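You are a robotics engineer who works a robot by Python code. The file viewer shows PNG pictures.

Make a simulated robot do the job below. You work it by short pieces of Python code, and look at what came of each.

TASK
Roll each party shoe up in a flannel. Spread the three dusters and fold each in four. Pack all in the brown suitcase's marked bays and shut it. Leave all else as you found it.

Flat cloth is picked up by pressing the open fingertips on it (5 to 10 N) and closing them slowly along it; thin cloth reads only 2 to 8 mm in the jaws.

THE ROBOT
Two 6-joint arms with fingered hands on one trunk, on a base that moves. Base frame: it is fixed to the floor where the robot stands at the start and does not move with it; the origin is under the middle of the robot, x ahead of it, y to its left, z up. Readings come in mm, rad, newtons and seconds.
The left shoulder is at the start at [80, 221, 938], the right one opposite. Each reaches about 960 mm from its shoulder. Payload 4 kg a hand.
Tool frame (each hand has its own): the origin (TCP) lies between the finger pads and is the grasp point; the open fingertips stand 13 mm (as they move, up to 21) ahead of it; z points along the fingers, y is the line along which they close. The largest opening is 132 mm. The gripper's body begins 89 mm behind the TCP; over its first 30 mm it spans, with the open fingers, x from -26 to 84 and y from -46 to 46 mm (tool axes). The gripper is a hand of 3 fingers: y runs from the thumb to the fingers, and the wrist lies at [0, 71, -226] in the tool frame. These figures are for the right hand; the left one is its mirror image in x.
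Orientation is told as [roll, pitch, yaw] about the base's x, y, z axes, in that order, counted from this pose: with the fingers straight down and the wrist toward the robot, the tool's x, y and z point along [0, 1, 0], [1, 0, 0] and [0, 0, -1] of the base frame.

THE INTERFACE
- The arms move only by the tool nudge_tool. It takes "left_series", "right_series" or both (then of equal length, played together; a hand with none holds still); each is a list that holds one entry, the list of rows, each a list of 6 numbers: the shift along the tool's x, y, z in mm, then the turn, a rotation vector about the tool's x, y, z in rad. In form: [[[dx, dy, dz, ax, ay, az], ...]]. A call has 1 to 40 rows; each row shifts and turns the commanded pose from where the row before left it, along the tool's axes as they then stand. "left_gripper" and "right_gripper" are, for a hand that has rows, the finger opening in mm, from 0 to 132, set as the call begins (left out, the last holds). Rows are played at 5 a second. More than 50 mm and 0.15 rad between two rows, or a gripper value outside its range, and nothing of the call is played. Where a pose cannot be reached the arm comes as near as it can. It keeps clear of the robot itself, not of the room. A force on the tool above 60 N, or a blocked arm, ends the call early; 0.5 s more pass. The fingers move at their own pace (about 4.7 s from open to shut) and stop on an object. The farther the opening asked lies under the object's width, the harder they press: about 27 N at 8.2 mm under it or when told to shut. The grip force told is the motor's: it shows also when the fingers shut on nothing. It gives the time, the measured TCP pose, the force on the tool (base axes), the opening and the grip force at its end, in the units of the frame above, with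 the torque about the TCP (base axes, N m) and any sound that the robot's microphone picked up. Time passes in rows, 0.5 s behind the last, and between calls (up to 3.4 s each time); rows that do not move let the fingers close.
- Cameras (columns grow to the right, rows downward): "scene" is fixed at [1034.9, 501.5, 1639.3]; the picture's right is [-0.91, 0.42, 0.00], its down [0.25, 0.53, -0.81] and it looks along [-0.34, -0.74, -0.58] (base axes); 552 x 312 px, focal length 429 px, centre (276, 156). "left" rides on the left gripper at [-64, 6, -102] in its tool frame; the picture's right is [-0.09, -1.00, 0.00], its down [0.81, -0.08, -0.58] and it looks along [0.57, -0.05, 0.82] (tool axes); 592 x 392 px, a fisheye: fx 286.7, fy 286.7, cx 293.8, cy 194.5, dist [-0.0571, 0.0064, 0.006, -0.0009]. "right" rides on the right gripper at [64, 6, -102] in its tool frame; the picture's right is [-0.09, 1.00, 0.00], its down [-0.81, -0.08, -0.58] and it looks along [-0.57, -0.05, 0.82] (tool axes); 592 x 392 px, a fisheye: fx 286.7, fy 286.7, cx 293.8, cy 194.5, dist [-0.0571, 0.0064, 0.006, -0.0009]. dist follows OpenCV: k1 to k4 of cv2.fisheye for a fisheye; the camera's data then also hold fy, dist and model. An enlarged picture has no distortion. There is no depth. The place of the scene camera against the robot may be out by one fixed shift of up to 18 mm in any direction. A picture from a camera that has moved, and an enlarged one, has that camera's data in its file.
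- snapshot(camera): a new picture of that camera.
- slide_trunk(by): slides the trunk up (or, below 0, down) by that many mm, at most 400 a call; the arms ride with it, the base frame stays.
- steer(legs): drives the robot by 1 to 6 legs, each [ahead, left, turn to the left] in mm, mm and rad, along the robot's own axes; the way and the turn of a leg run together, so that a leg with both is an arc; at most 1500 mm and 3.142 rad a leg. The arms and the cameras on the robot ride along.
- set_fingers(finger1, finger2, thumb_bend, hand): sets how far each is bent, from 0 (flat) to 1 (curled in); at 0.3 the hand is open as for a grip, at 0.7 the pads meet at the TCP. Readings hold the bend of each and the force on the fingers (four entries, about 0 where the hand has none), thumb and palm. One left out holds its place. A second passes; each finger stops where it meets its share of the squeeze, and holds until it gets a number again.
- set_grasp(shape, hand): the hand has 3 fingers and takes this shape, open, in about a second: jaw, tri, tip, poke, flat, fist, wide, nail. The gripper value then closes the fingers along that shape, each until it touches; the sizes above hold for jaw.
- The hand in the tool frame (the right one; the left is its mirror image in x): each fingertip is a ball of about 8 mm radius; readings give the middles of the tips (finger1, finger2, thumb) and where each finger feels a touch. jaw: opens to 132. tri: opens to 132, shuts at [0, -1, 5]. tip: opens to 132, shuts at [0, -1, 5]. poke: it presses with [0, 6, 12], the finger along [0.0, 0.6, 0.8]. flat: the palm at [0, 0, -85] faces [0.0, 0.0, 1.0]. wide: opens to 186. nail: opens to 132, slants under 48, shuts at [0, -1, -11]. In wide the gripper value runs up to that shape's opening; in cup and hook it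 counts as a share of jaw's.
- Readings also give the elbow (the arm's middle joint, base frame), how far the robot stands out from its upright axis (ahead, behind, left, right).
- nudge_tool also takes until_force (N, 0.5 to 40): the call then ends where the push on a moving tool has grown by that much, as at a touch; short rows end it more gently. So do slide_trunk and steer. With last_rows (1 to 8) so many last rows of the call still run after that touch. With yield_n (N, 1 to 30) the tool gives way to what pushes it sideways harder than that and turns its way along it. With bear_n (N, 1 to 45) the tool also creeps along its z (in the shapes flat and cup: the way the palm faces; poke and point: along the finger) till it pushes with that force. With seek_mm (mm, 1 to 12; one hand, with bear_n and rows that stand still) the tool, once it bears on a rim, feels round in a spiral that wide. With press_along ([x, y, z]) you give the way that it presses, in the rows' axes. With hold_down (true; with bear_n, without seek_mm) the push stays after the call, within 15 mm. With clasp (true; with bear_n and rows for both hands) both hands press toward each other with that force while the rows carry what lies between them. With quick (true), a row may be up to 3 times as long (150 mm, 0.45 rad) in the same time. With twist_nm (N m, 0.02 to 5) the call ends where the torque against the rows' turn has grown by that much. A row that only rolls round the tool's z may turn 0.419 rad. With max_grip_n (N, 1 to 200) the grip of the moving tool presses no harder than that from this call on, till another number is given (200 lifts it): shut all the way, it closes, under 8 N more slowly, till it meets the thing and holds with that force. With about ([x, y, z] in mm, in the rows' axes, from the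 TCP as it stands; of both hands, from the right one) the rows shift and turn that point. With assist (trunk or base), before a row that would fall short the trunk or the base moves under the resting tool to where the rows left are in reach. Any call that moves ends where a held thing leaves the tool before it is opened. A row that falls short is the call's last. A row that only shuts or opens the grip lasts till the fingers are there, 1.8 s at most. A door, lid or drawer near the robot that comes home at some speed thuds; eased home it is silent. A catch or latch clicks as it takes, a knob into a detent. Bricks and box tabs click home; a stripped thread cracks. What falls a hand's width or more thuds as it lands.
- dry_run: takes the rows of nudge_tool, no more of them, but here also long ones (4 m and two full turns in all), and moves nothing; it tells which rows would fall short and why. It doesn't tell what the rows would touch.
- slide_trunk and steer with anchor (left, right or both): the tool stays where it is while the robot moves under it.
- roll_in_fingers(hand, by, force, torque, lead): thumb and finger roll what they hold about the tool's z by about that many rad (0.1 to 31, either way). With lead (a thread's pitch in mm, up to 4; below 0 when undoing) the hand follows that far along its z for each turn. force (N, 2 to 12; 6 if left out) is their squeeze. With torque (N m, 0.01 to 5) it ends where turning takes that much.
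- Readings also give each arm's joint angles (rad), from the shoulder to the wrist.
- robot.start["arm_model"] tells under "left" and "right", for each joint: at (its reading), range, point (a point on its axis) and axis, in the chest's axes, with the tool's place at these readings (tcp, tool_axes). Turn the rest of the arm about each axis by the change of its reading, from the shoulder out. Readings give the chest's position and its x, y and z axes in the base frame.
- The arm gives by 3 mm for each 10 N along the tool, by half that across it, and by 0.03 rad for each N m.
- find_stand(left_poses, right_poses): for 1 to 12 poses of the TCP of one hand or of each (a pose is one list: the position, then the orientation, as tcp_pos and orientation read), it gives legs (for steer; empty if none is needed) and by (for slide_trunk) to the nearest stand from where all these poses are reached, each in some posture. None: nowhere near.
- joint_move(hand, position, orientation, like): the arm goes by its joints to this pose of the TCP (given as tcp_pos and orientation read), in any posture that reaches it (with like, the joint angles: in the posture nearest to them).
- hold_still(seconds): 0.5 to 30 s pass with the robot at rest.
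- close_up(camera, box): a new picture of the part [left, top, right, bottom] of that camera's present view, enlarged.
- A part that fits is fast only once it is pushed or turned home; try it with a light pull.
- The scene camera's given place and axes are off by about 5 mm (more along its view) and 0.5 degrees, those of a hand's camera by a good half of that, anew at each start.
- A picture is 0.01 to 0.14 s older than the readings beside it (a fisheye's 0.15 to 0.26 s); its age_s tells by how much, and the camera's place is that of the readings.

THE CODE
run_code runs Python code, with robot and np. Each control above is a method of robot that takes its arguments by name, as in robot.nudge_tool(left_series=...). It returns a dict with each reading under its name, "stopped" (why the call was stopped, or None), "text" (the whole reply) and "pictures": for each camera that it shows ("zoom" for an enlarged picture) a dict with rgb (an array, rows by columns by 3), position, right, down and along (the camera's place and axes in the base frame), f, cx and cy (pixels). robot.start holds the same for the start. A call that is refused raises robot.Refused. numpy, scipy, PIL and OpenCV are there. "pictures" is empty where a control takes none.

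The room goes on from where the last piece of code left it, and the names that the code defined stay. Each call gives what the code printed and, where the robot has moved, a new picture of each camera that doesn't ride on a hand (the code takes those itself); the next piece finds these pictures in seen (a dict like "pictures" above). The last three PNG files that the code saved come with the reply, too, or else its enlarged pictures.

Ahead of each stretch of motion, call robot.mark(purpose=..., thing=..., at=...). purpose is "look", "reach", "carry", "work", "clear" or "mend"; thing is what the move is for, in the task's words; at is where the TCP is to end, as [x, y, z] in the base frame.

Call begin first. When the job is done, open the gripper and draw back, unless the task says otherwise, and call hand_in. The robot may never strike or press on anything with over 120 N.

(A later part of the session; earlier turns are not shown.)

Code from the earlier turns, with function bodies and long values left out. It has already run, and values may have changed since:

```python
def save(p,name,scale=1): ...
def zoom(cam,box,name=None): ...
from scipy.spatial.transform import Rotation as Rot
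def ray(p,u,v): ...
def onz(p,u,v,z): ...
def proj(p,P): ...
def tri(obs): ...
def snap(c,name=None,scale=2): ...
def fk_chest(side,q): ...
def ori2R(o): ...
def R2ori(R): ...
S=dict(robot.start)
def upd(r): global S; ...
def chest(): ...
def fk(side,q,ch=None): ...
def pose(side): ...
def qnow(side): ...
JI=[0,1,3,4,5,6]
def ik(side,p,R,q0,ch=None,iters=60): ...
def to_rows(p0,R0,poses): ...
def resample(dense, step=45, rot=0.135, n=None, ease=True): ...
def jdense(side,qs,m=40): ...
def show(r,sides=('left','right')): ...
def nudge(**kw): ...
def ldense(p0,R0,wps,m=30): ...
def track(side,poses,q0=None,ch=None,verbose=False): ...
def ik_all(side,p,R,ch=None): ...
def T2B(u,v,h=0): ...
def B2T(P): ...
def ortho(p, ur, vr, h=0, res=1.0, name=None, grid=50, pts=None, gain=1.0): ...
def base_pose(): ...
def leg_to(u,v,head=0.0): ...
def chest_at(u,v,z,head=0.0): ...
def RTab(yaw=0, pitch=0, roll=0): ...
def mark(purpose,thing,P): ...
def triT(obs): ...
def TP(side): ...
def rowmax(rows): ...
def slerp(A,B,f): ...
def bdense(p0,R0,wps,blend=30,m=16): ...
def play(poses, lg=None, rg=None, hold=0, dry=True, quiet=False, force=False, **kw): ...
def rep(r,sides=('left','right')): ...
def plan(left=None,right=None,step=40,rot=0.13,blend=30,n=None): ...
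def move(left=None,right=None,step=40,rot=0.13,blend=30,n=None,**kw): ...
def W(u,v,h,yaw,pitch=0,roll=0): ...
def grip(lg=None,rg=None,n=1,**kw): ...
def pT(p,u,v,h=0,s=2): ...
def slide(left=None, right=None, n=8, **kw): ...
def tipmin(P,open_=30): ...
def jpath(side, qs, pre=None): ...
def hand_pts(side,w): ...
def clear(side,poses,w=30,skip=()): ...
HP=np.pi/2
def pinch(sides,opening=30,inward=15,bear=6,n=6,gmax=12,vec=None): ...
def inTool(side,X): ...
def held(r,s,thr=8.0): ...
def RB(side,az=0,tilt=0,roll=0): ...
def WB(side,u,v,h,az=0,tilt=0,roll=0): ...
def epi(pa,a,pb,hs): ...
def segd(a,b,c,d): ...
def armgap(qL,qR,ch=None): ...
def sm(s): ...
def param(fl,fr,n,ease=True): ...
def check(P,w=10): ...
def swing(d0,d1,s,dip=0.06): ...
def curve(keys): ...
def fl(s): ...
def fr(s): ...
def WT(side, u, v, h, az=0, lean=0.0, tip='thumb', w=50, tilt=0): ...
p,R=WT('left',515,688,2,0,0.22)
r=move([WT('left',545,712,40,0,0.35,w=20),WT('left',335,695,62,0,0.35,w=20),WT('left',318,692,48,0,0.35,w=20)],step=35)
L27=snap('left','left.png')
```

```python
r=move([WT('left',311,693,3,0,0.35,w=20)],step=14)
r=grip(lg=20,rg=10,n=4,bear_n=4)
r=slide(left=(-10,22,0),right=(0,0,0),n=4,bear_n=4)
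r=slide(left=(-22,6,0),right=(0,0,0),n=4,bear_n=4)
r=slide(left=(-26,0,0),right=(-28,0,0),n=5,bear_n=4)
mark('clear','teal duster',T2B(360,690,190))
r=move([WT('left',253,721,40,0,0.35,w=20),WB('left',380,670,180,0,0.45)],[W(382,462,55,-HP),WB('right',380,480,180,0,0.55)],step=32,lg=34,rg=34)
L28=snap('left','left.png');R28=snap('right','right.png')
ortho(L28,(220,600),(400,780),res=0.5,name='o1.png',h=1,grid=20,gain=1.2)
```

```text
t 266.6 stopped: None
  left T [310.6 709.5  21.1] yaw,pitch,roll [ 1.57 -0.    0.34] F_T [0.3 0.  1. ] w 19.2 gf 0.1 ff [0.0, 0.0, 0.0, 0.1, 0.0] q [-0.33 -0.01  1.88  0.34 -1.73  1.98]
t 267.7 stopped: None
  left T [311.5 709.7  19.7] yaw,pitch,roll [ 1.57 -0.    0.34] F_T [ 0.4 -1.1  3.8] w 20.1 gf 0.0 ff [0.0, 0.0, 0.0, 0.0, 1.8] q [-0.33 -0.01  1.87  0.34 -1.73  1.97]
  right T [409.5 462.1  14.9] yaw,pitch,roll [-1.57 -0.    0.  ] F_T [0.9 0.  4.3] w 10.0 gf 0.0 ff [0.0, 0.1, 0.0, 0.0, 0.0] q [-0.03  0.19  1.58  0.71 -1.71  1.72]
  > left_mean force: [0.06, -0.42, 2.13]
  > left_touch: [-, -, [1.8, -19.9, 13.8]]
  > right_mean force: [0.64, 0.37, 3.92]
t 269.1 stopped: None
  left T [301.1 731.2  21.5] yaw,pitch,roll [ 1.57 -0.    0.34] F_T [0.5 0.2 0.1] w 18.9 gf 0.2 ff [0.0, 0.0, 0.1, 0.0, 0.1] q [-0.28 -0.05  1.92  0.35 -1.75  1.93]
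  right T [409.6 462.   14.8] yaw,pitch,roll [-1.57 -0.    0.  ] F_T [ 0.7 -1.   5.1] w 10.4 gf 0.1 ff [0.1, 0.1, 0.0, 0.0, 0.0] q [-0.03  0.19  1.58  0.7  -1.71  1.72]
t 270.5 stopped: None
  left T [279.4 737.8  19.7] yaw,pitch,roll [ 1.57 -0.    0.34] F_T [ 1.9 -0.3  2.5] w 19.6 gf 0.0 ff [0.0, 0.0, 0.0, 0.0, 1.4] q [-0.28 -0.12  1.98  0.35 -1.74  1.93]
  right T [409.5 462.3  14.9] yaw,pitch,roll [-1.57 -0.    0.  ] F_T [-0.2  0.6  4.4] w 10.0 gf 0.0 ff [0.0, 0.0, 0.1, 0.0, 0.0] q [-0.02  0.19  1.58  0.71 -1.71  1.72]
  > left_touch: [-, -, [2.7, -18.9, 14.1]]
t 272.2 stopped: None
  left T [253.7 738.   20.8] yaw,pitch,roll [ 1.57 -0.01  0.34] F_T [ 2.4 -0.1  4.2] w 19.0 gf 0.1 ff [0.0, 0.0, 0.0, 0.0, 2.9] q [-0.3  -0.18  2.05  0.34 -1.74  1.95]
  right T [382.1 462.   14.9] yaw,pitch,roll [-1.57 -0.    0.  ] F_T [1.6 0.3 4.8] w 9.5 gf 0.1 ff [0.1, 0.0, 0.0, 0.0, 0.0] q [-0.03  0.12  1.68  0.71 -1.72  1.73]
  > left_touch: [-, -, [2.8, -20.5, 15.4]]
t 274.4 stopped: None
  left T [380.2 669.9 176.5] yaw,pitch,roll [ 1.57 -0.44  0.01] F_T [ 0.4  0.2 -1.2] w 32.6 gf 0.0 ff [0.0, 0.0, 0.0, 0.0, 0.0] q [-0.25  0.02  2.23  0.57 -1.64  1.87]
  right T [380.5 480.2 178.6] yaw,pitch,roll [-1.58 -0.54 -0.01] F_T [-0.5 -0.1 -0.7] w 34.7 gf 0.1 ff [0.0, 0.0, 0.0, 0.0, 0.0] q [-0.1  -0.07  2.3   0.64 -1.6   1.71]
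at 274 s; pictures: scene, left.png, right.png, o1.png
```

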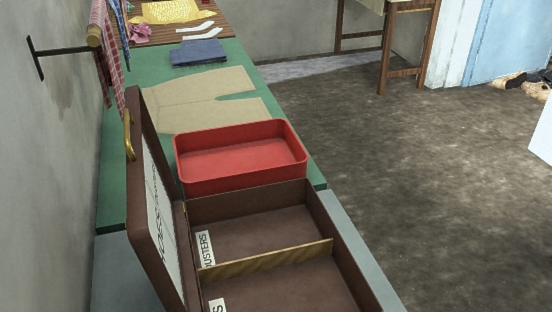

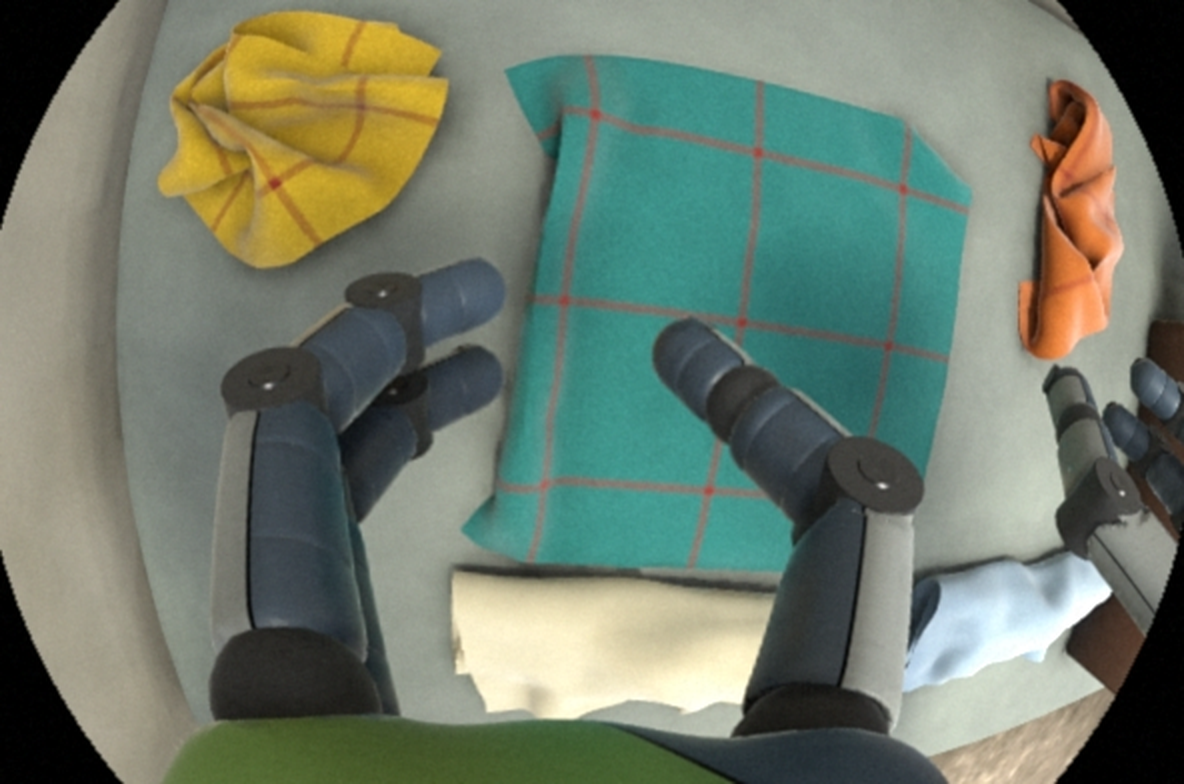

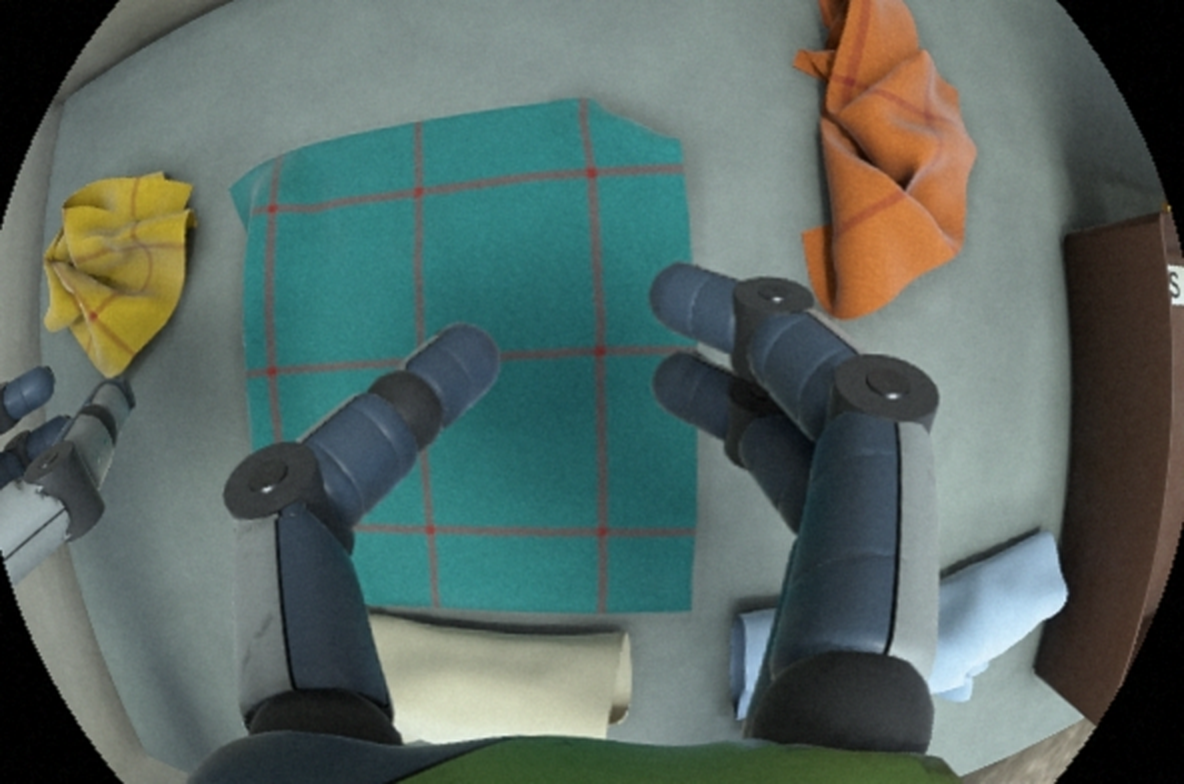

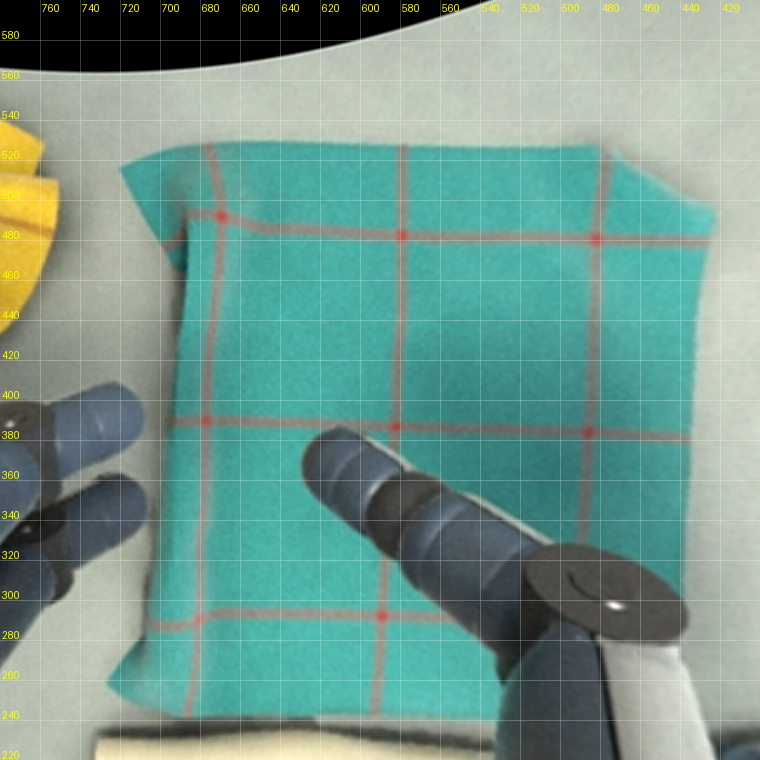

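```python
pl=snap('left','l.png'); pr=snap('right','r.png')
```

```text
at 274 s; pictures: l.png, r.png
```

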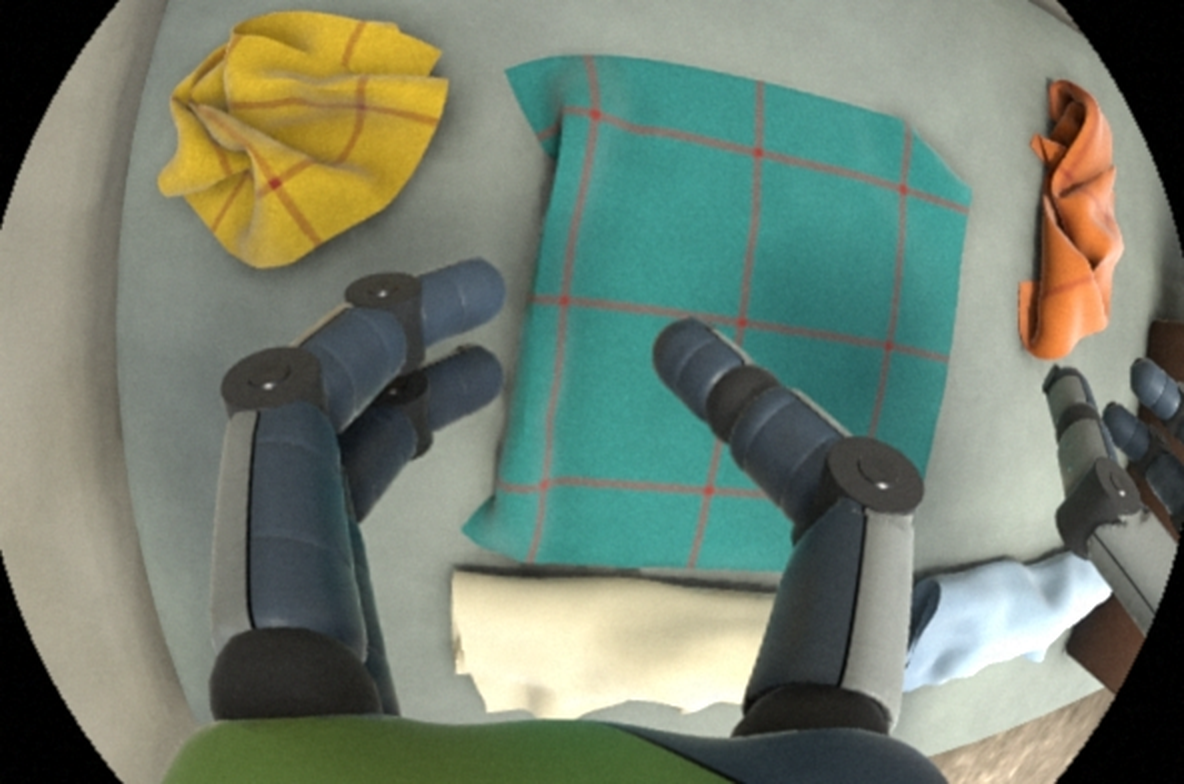

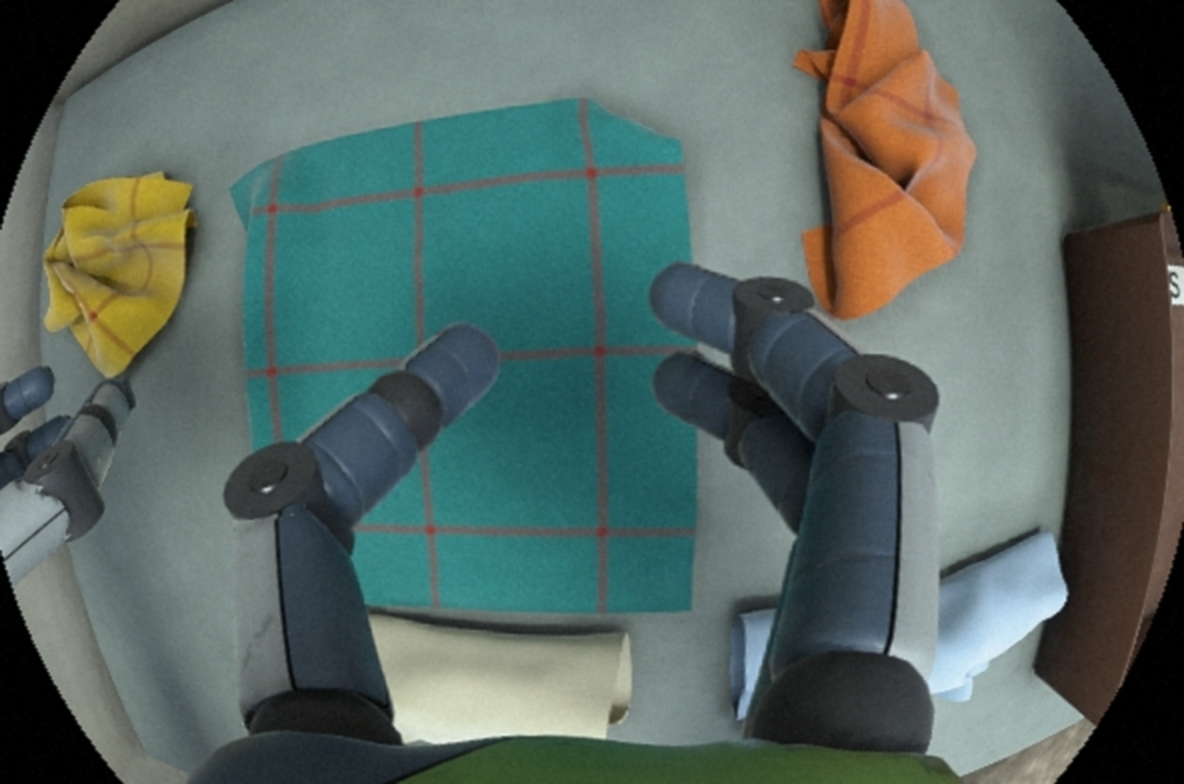

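```python
import inspect
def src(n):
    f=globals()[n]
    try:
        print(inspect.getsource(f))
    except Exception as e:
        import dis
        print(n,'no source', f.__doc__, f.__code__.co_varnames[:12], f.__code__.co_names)
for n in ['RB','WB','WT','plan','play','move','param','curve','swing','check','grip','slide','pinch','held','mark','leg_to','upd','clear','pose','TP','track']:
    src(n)
ortho(pl,(100,700),(350,1000),res=0.7,name='o1.png')
ortho(pr,(100,700),(150,800),res=0.7,name='o2.png')
```

```text
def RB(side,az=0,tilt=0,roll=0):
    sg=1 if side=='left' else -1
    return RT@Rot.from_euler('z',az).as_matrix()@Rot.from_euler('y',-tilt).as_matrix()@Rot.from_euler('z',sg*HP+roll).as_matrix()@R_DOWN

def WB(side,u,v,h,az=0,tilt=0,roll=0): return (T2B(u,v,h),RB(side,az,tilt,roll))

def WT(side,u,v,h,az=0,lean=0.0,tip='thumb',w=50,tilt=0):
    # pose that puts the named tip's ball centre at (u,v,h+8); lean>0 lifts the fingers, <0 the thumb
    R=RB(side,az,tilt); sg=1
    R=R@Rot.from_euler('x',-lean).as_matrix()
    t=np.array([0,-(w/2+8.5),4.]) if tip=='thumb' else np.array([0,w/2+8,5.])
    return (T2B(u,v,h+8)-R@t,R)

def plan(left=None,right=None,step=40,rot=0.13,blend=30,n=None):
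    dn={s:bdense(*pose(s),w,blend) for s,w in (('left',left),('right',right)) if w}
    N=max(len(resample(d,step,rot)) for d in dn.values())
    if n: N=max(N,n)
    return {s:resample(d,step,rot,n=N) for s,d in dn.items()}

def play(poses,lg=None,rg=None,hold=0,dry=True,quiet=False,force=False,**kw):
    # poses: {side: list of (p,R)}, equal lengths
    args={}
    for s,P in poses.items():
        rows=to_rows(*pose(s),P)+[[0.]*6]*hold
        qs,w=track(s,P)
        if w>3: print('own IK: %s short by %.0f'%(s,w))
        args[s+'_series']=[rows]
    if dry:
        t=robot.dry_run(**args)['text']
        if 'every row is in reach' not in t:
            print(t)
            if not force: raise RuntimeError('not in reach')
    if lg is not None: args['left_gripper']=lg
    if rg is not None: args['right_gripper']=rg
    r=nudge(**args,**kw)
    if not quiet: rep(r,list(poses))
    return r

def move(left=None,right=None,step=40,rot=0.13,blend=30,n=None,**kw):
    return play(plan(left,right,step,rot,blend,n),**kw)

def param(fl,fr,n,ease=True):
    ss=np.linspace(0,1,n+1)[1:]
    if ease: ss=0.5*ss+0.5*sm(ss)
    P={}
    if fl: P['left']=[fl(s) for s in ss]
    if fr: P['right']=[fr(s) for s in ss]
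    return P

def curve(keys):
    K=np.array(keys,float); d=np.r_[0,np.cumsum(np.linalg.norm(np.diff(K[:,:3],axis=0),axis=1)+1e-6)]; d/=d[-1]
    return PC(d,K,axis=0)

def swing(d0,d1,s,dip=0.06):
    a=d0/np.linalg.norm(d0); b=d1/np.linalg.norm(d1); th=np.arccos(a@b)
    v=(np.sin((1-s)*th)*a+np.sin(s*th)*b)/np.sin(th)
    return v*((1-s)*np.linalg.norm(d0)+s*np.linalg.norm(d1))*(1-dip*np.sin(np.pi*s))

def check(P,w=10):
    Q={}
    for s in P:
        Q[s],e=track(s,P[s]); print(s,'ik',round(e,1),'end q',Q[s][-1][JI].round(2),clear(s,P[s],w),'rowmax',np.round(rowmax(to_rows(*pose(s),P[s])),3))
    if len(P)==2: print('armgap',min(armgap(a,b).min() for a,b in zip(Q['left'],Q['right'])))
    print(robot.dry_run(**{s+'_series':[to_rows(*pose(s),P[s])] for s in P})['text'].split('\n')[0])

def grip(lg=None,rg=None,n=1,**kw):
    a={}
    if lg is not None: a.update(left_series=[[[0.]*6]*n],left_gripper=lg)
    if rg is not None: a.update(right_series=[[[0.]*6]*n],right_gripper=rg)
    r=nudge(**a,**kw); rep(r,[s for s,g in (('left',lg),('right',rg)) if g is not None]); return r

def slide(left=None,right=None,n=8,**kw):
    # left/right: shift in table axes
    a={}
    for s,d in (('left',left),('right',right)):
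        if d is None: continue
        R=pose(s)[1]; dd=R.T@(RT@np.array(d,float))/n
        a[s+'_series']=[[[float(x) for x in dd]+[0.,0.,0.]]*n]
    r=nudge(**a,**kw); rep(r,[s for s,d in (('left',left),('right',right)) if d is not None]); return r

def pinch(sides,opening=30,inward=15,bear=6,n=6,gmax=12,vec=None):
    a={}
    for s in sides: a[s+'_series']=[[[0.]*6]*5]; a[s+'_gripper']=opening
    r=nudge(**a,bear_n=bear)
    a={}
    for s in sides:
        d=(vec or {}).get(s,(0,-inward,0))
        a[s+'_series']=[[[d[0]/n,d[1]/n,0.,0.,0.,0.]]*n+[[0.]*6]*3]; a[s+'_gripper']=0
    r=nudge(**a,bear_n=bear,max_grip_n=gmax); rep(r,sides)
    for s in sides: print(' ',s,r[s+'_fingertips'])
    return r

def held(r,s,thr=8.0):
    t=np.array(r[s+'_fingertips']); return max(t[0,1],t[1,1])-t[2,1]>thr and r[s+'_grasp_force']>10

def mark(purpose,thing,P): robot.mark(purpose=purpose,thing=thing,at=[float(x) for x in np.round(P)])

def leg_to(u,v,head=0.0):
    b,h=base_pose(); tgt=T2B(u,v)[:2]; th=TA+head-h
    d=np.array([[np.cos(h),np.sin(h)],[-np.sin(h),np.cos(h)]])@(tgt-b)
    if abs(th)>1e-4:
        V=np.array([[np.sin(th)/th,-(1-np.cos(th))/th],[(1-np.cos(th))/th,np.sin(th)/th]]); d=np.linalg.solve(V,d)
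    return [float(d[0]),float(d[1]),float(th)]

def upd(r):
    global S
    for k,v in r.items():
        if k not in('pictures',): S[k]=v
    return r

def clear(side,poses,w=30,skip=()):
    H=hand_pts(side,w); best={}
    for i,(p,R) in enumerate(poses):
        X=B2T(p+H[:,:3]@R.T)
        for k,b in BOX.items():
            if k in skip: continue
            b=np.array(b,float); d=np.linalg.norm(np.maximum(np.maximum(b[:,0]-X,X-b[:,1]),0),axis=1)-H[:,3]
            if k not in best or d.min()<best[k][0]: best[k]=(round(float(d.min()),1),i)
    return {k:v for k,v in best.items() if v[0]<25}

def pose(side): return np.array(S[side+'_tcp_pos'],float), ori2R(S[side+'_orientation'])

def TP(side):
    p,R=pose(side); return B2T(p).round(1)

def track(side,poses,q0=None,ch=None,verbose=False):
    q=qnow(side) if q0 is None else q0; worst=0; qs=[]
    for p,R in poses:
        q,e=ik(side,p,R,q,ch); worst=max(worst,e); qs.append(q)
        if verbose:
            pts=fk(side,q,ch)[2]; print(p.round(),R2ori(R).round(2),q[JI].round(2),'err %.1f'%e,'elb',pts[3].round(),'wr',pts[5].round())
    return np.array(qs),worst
at 274 s; pictures: o1.png, o2.png
```

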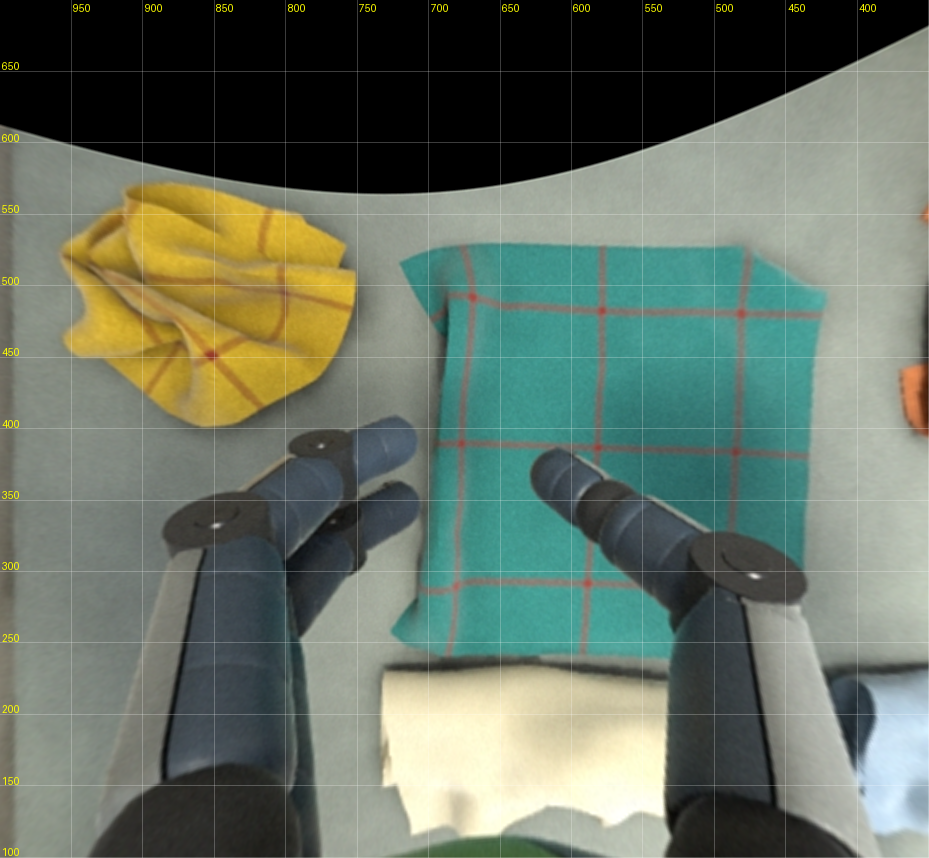

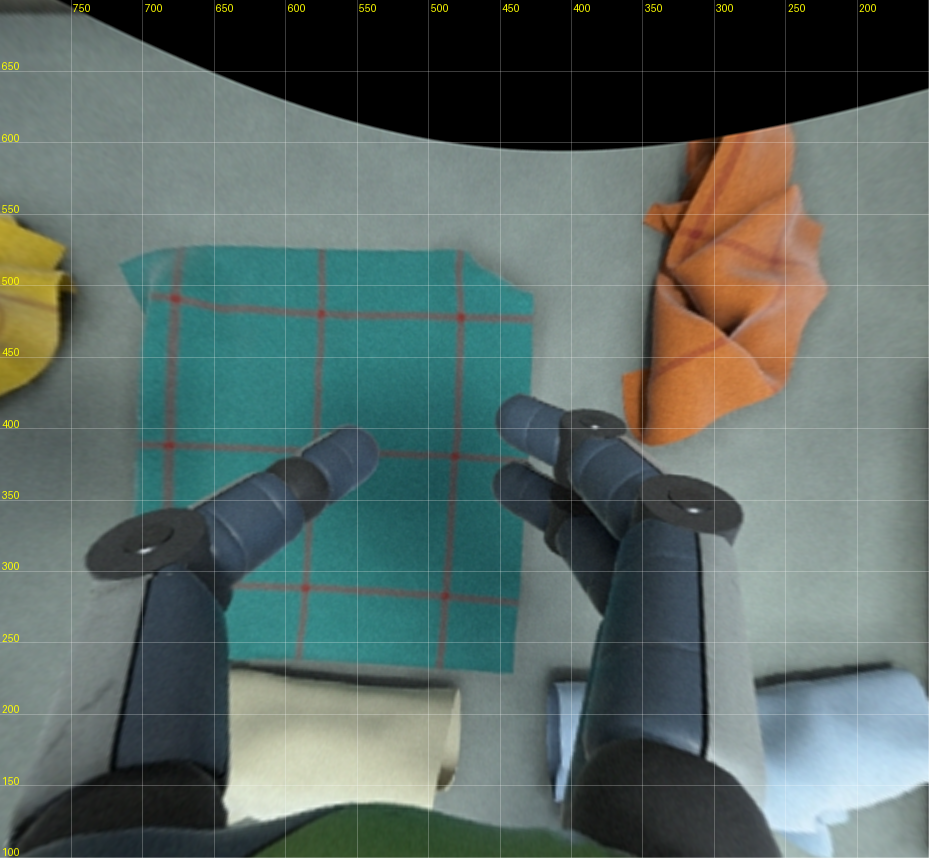

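```python
def reach(side,Wp,via=None,q0=None,ch=None):
    P=bdense(*pose(side),([via] if via else [])+[Wp],30); P=resample(P,40,0.13)
    qs,w=track(side,P,q0,ch); return round(w,1),qs[-1][JI].round(2)
for side,u,v in (('right',400,520),('right',330,520),('right',450,480),('left',400,560),('left',400,650)):
    print(side,u,v)
    for az in (-90,-75,-60,-45,-30,0,30,45,60,75,90):
        print('  ',az,*reach(side,WB(side,u,v,15,np.radians(az))))
print(S['chest_pos'] if 'chest_pos' in S else [k for k in S if 'chest' in k])
```

```text
right 400 520
   -90 163.5 [-0.36  0.08  1.74 -0.25 -1.17  3.  ]
   -75 61.9 [-0.31  0.04  1.76 -0.04 -1.11  3.  ]
   -60 0.0 [-0.27  0.04  1.76  0.18 -1.13  2.87]
   -45 0.0 [-0.23  0.06  1.74  0.37 -1.21  2.56]
   -30 0.0 [-0.19  0.1   1.7   0.52 -1.33  2.28]
   0 0.0 [-0.16  0.18  1.59  0.69 -1.63  1.82]
   30 0.0 [-0.16  0.28  1.45  0.7  -1.93  1.4 ]
   45 20.6 [-0.18  0.33  1.38  0.64 -2.01  1.18]
   60 67.6 [-0.2   0.37  1.33  0.55 -2.01  0.94]
   75 109.1 [-0.23  0.41  1.3   0.42 -2.01  0.67]
   90 141.0 [-0.26  0.43  1.28  0.24 -2.01  0.38]
right 330 520
   -90 184.7 [-0.44 -0.08  1.93 -0.29 -1.21  3.  ]
   -75 83.9 [-0.38 -0.13  1.95 -0.08 -1.13  3.  ]
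   -60 0.0 [-0.32 -0.13  1.95  0.14 -1.13  2.93]
   -45 0.0 [-0.27 -0.11  1.93  0.34 -1.21  2.61]
   -30 0.0 [-0.23 -0.08  1.9   0.5  -1.33  2.33]
   0 0.0 [-0.18  0.    1.81  0.69 -1.64  1.87]
   30 0.0 [-0.19  0.1   1.7   0.72 -1.95  1.46]
   45 34.9 [-0.21  0.14  1.64  0.68 -2.01  1.25]
   60 87.9 [-0.23  0.18  1.6   0.6  -2.01  1.02]
   75 137.6 [-0.25  0.22  1.58  0.48 -2.01  0.77]
   90 179.5 [-0.29  0.24  1.59  0.3  -2.01  0.47]
right 450 480
   -90 123.8 [-0.23  0.16  1.63 -0.17 -1.11  3.  ]
   -75 19.4 [-0.19  0.14  1.64  0.05 -1.09  3.  ]
   -60 0.0 [-0.15  0.15  1.63  0.26 -1.13  2.74]
   -45 0.0 [-0.11  0.18  1.6   0.44 -1.23  2.44]
   -30 0.0 [-0.08  0.21  1.55  0.57 -1.35  2.17]
   0 0.0 [-0.06  0.31  1.41  0.7  -1.65  1.72]
   30 0.1 [-0.07  0.42  1.26  0.67 -1.93  1.28]
   45 18.4 [-0.09  0.46  1.18  0.59 -2.01  1.05]
   60 58.4 [-0.11  0.51  1.12  0.48 -2.01  0.8 ]
   75 93.2 [-0.14  0.54  1.07  0.33 -2.01  0.53]
   90 121.9 [-0.17  0.56  1.05  0.15 -2.01  0.23]
left 400 560
   -90 74.6 [-0.47  0.57  1.01  0.37 -2.01  0.59]
   -75 39.8 [-0.44  0.53  1.07  0.51 -2.01  0.86]
   -60 0.0 [-0.42  0.49  1.14  0.61 -2.01  1.1 ]
   -45 0.0 [-0.4   0.44  1.22  0.68 -1.88  1.33]
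   -30 0.0 [-0.4   0.38  1.31  0.7  -1.74  1.55]
   0 0.0 [-0.41  0.28  1.46  0.64 -1.45  1.99]
   30 0.0 [-0.46  0.2   1.57  0.4  -1.19  2.51]
   45 0.0 [-0.49  0.18  1.59  0.21 -1.11  2.82]
   60 47.1 [-0.53  0.17  1.6  -0.01 -1.08  3.  ]
   75 150.6 [-0.58  0.2   1.58 -0.22 -1.12  3.  ]
   90 244.7 [-0.61  0.27  1.52 -0.4  -1.21  3.  ]
left 400 650
   -90 126.3 [-0.32  0.46  1.23  0.28 -2.01  0.44]
   -75 93.0 [-0.29  0.43  1.25  0.45 -2.01  0.73]
   -60 51.2 [-0.26  0.39  1.29  0.57 -2.01  0.99]
   -45 4.5 [-0.24  0.35  1.35  0.66 -2.01  1.22]
   -30 0.0 [-0.23  0.3   1.42  0.7  -1.88  1.44]
   0 0.0 [-0.22  0.2   1.56  0.68 -1.58  1.87]
   30 0.0 [-0.26  0.12  1.67  0.49 -1.29  2.34]
   45 0.0 [-0.3   0.09  1.71  0.33 -1.18  2.63]
   60 0.0 [-0.34  0.07  1.73  0.13 -1.11  2.94]
   75 86.2 [-0.39  0.08  1.73 -0.09 -1.11  3.  ]
   90 185.8 [-0.43  0.12  1.7  -0.29 -1.18  3.  ]
['chest position', 'chest axes']
at 274 s; pictures: none, as the robot has not moved
```

```python
az=np.radians(-3)
L=[WB('left',462,590,70,az,0.1),WB('left',465,577,17,az)]
Rr=[WB('right',310,570,70,az,0.1),WB('right',305,585,17,az)]
P=plan(L,Rr,step=30); check(P,36)
```

```text
left ik 0.0 end q [-0.33  0.45  1.21  0.67 -1.47  1.84] {} rowmax [26.132  0.058]
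right ik 0.0 end q [-0.37 -0.02  1.84  0.63 -1.5   2.06] {} rowmax [26.433  0.075]
armgap 127.0
every row is in reach
at 274 s; pictures: scene
```

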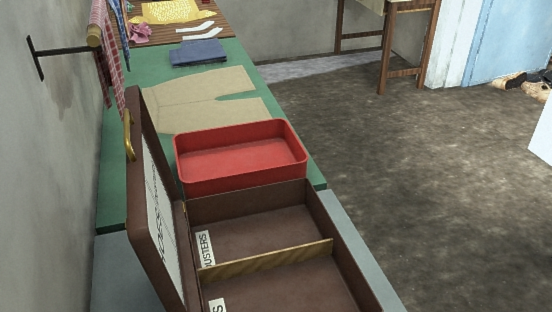

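```python
mark('reach','teal duster',T2B(465,577,17))
r=play(P,lg=36,rg=36)
mark('work','teal duster',T2B(472,527,15))
r=nudge(left_series=[[[0.]*6]*4],right_series=[[[0.]*6]*4],bear_n=5); rep(r)
r=slide((6,-50,0),(8,-50,0),n=8,bear_n=5)
pl=snap('left','l.png'); pr=snap('right','r.png')
z=zoom('scene',[120,130,220,290],'z.png')
```

```text
t 276.7 stopped: None
  left T [464.9 575.2  17.5] yaw,pitch,roll [ 1.52  0.   -0.  ] F_T [ 1.4  0.8 -0.7] w 34.2 gf 0.1 ff [0.1, 0.0, 0.0, 0.0, 0.0] q [-0.33  0.44  1.23  0.67 -1.47  1.85]
  right T [304.7 584.7  16.4] yaw,pitch,roll [-1.62 -0.   -0.  ] F_T [-0.1 -0.   0.2] w 36.2 gf 0.0 ff [0.0, 0.0, 0.1, 0.0, 0.0] q [-0.38 -0.03  1.85  0.62 -1.5   2.05]
t 277.7 stopped: None
  left T [465.2 575.6  14.5] yaw,pitch,roll [ 1.52  0.   -0.  ] F_T [-0.8  1.1  6.8] w 35.4 gf 0.1 ff [0.0, 0.0, 0.0, 0.0, 1.6] q [-0.33  0.44  1.21  0.67 -1.46  1.84]
  right T [304.7 585.   14.5] yaw,pitch,roll [-1.62 -0.01 -0.  ] F_T [-0.1 -0.9  5.7] w 36.7 gf 0.1 ff [0.0, 0.1, 0.1, 0.1, 0.0] q [-0.38 -0.03  1.84  0.62 -1.49  2.05]
  > left_mean force: [0.48, 1.08, 2.89]
  > left_touch: [-, -, [0.9, -29.3, 15.7]]
  > right_mean force: [0.05, -0.32, 2.63]
t 279.9 stopped: None
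  left T [471.5 525.6  14.9] yaw,pitch,roll [ 1.52 -0.    0.  ] F_T [0.6 1.9 4.9] w 35.4 gf 0.1 ff [0.0, 0.0, 0.1, 0.0, 0.1] q [-0.41  0.52  1.09  0.66 -1.38  1.88]
  right T [312.6 535.6  14.9] yaw,pitch,roll [-1.62 -0.   -0.  ] F_T [-0.1  1.5  5.1] w 36.7 gf 0.0 ff [0.0, 0.0, 0.0, 0.0, 0.0] q [-0.24 -0.05  1.87  0.66 -1.58  1.94]
at 280 s; pictures: scene, l.png, r.png, z.png
```

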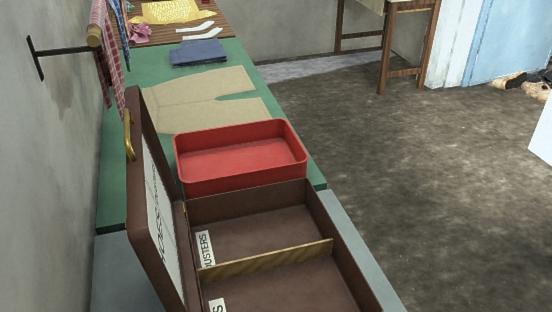

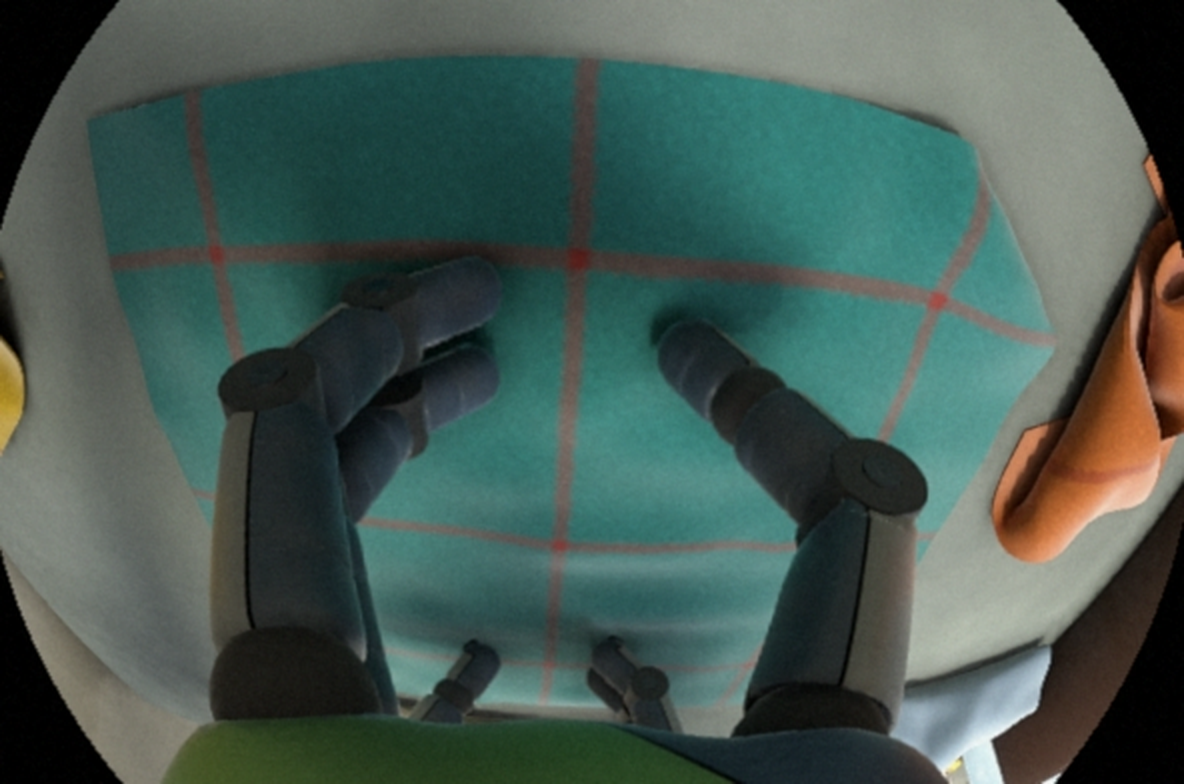

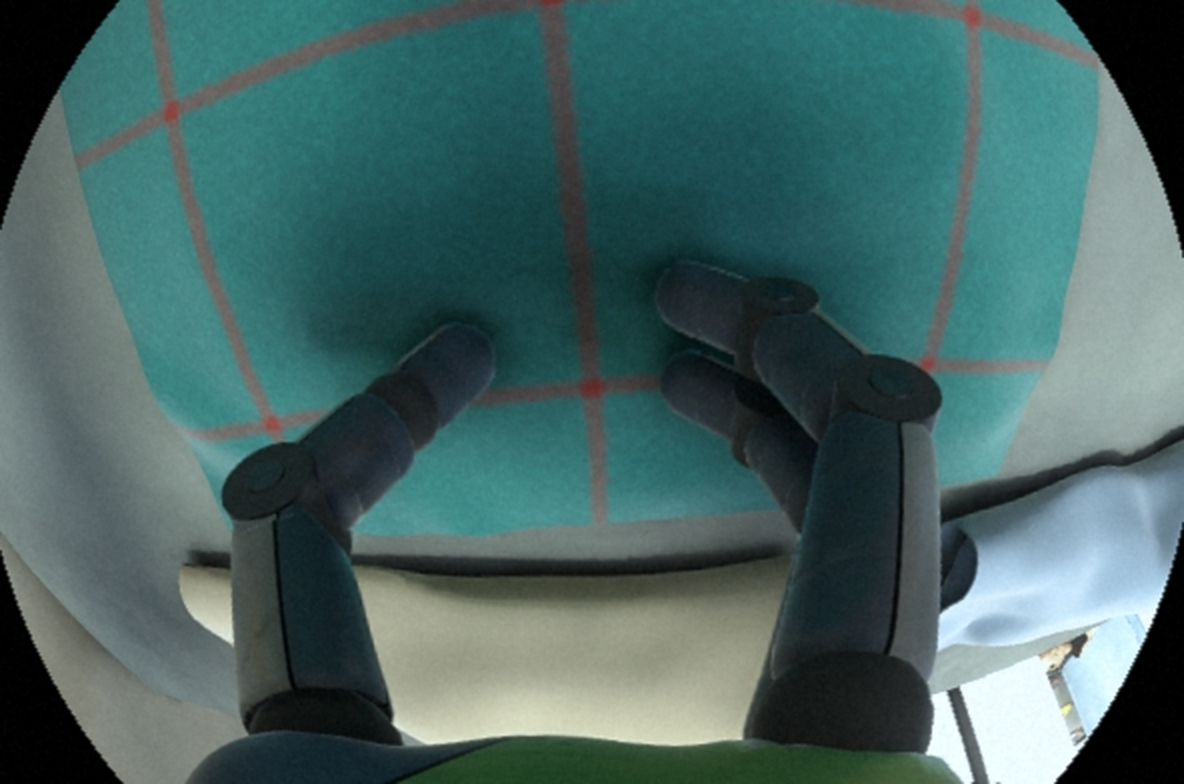

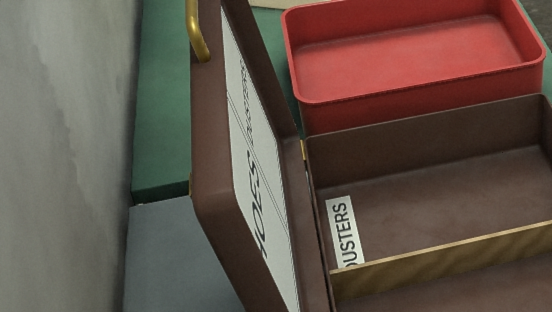

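```python
print(TP('left'),TP('right'),S.get('time'))
pl=snap('left'); pr=snap('right')
ortho(pl,(220,580),(340,720),res=0.5,name='o1.png')
ortho(pr,(220,580),(340,720),res=0.5,name='o2.png')
z=zoom('left',[440,40,560,200],'z.png')
```

```text
[471.5 525.6  14.9] [312.6 535.6  14.9] None
at 280 s; pictures: o1.png, o2.png, z.png
```

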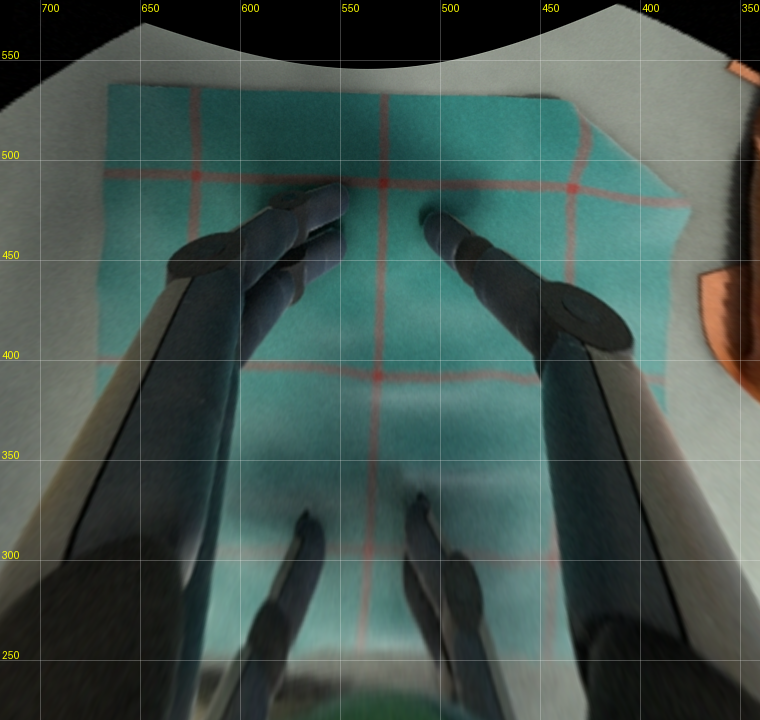

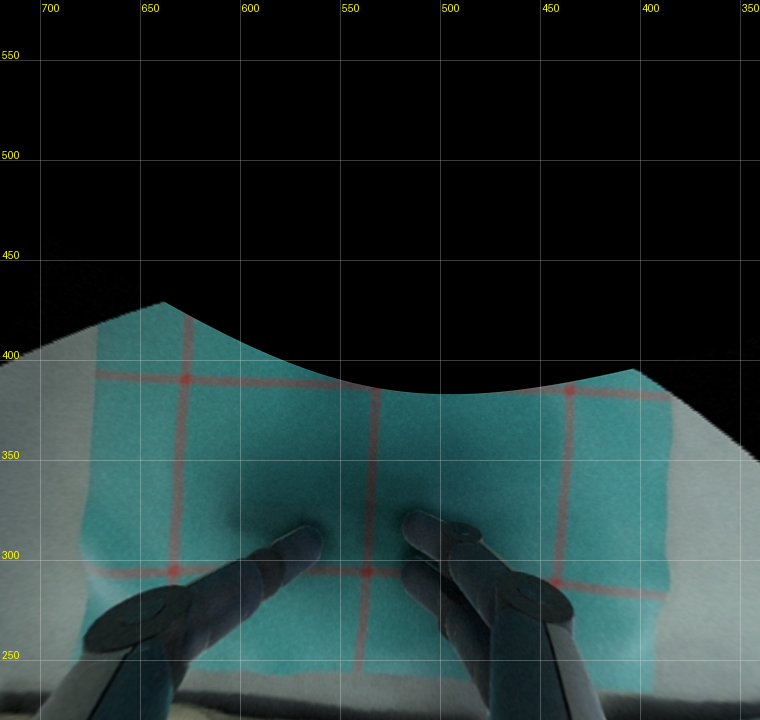

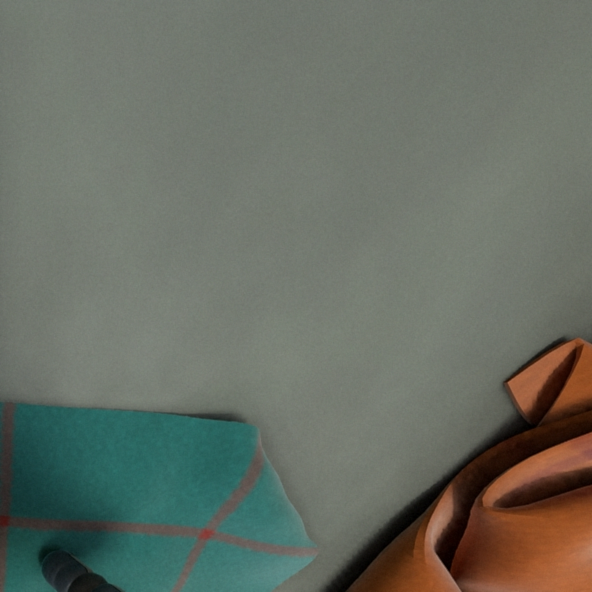

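```python
mark('work','teal duster',T2B(465,590,15))
r=slide((-5,66,0),(-6,60,0),n=8,bear_n=5)
pl=snap('left','l.png'); pr=snap('right','r.png')
ortho(pl,(220,580),(400,780),res=0.5,name='o1.png')
```

```text
t 282.1 stopped: None
  left T [466.3 590.1  14.8] yaw,pitch,roll [ 1.52  0.   -0.  ] F_T [-0.1 -1.3  6.8] w 35.4 gf 0.0 ff [0.0, 0.0, 0.0, 0.0, 0.0] q [-0.3   0.44  1.23  0.68 -1.48  1.82]
  right T [306.7 594.7  14.7] yaw,pitch,roll [-1.62 -0.   -0.  ] F_T [-0.5 -0.8  2.8] w 36.6 gf 0.0 ff [0.1, 0.0, 0.1, 0.0, 0.0] q [-0.4  -0.02  1.83  0.62 -1.48  2.07]
at 282 s; pictures: scene, l.png, r.png, o1.png
```

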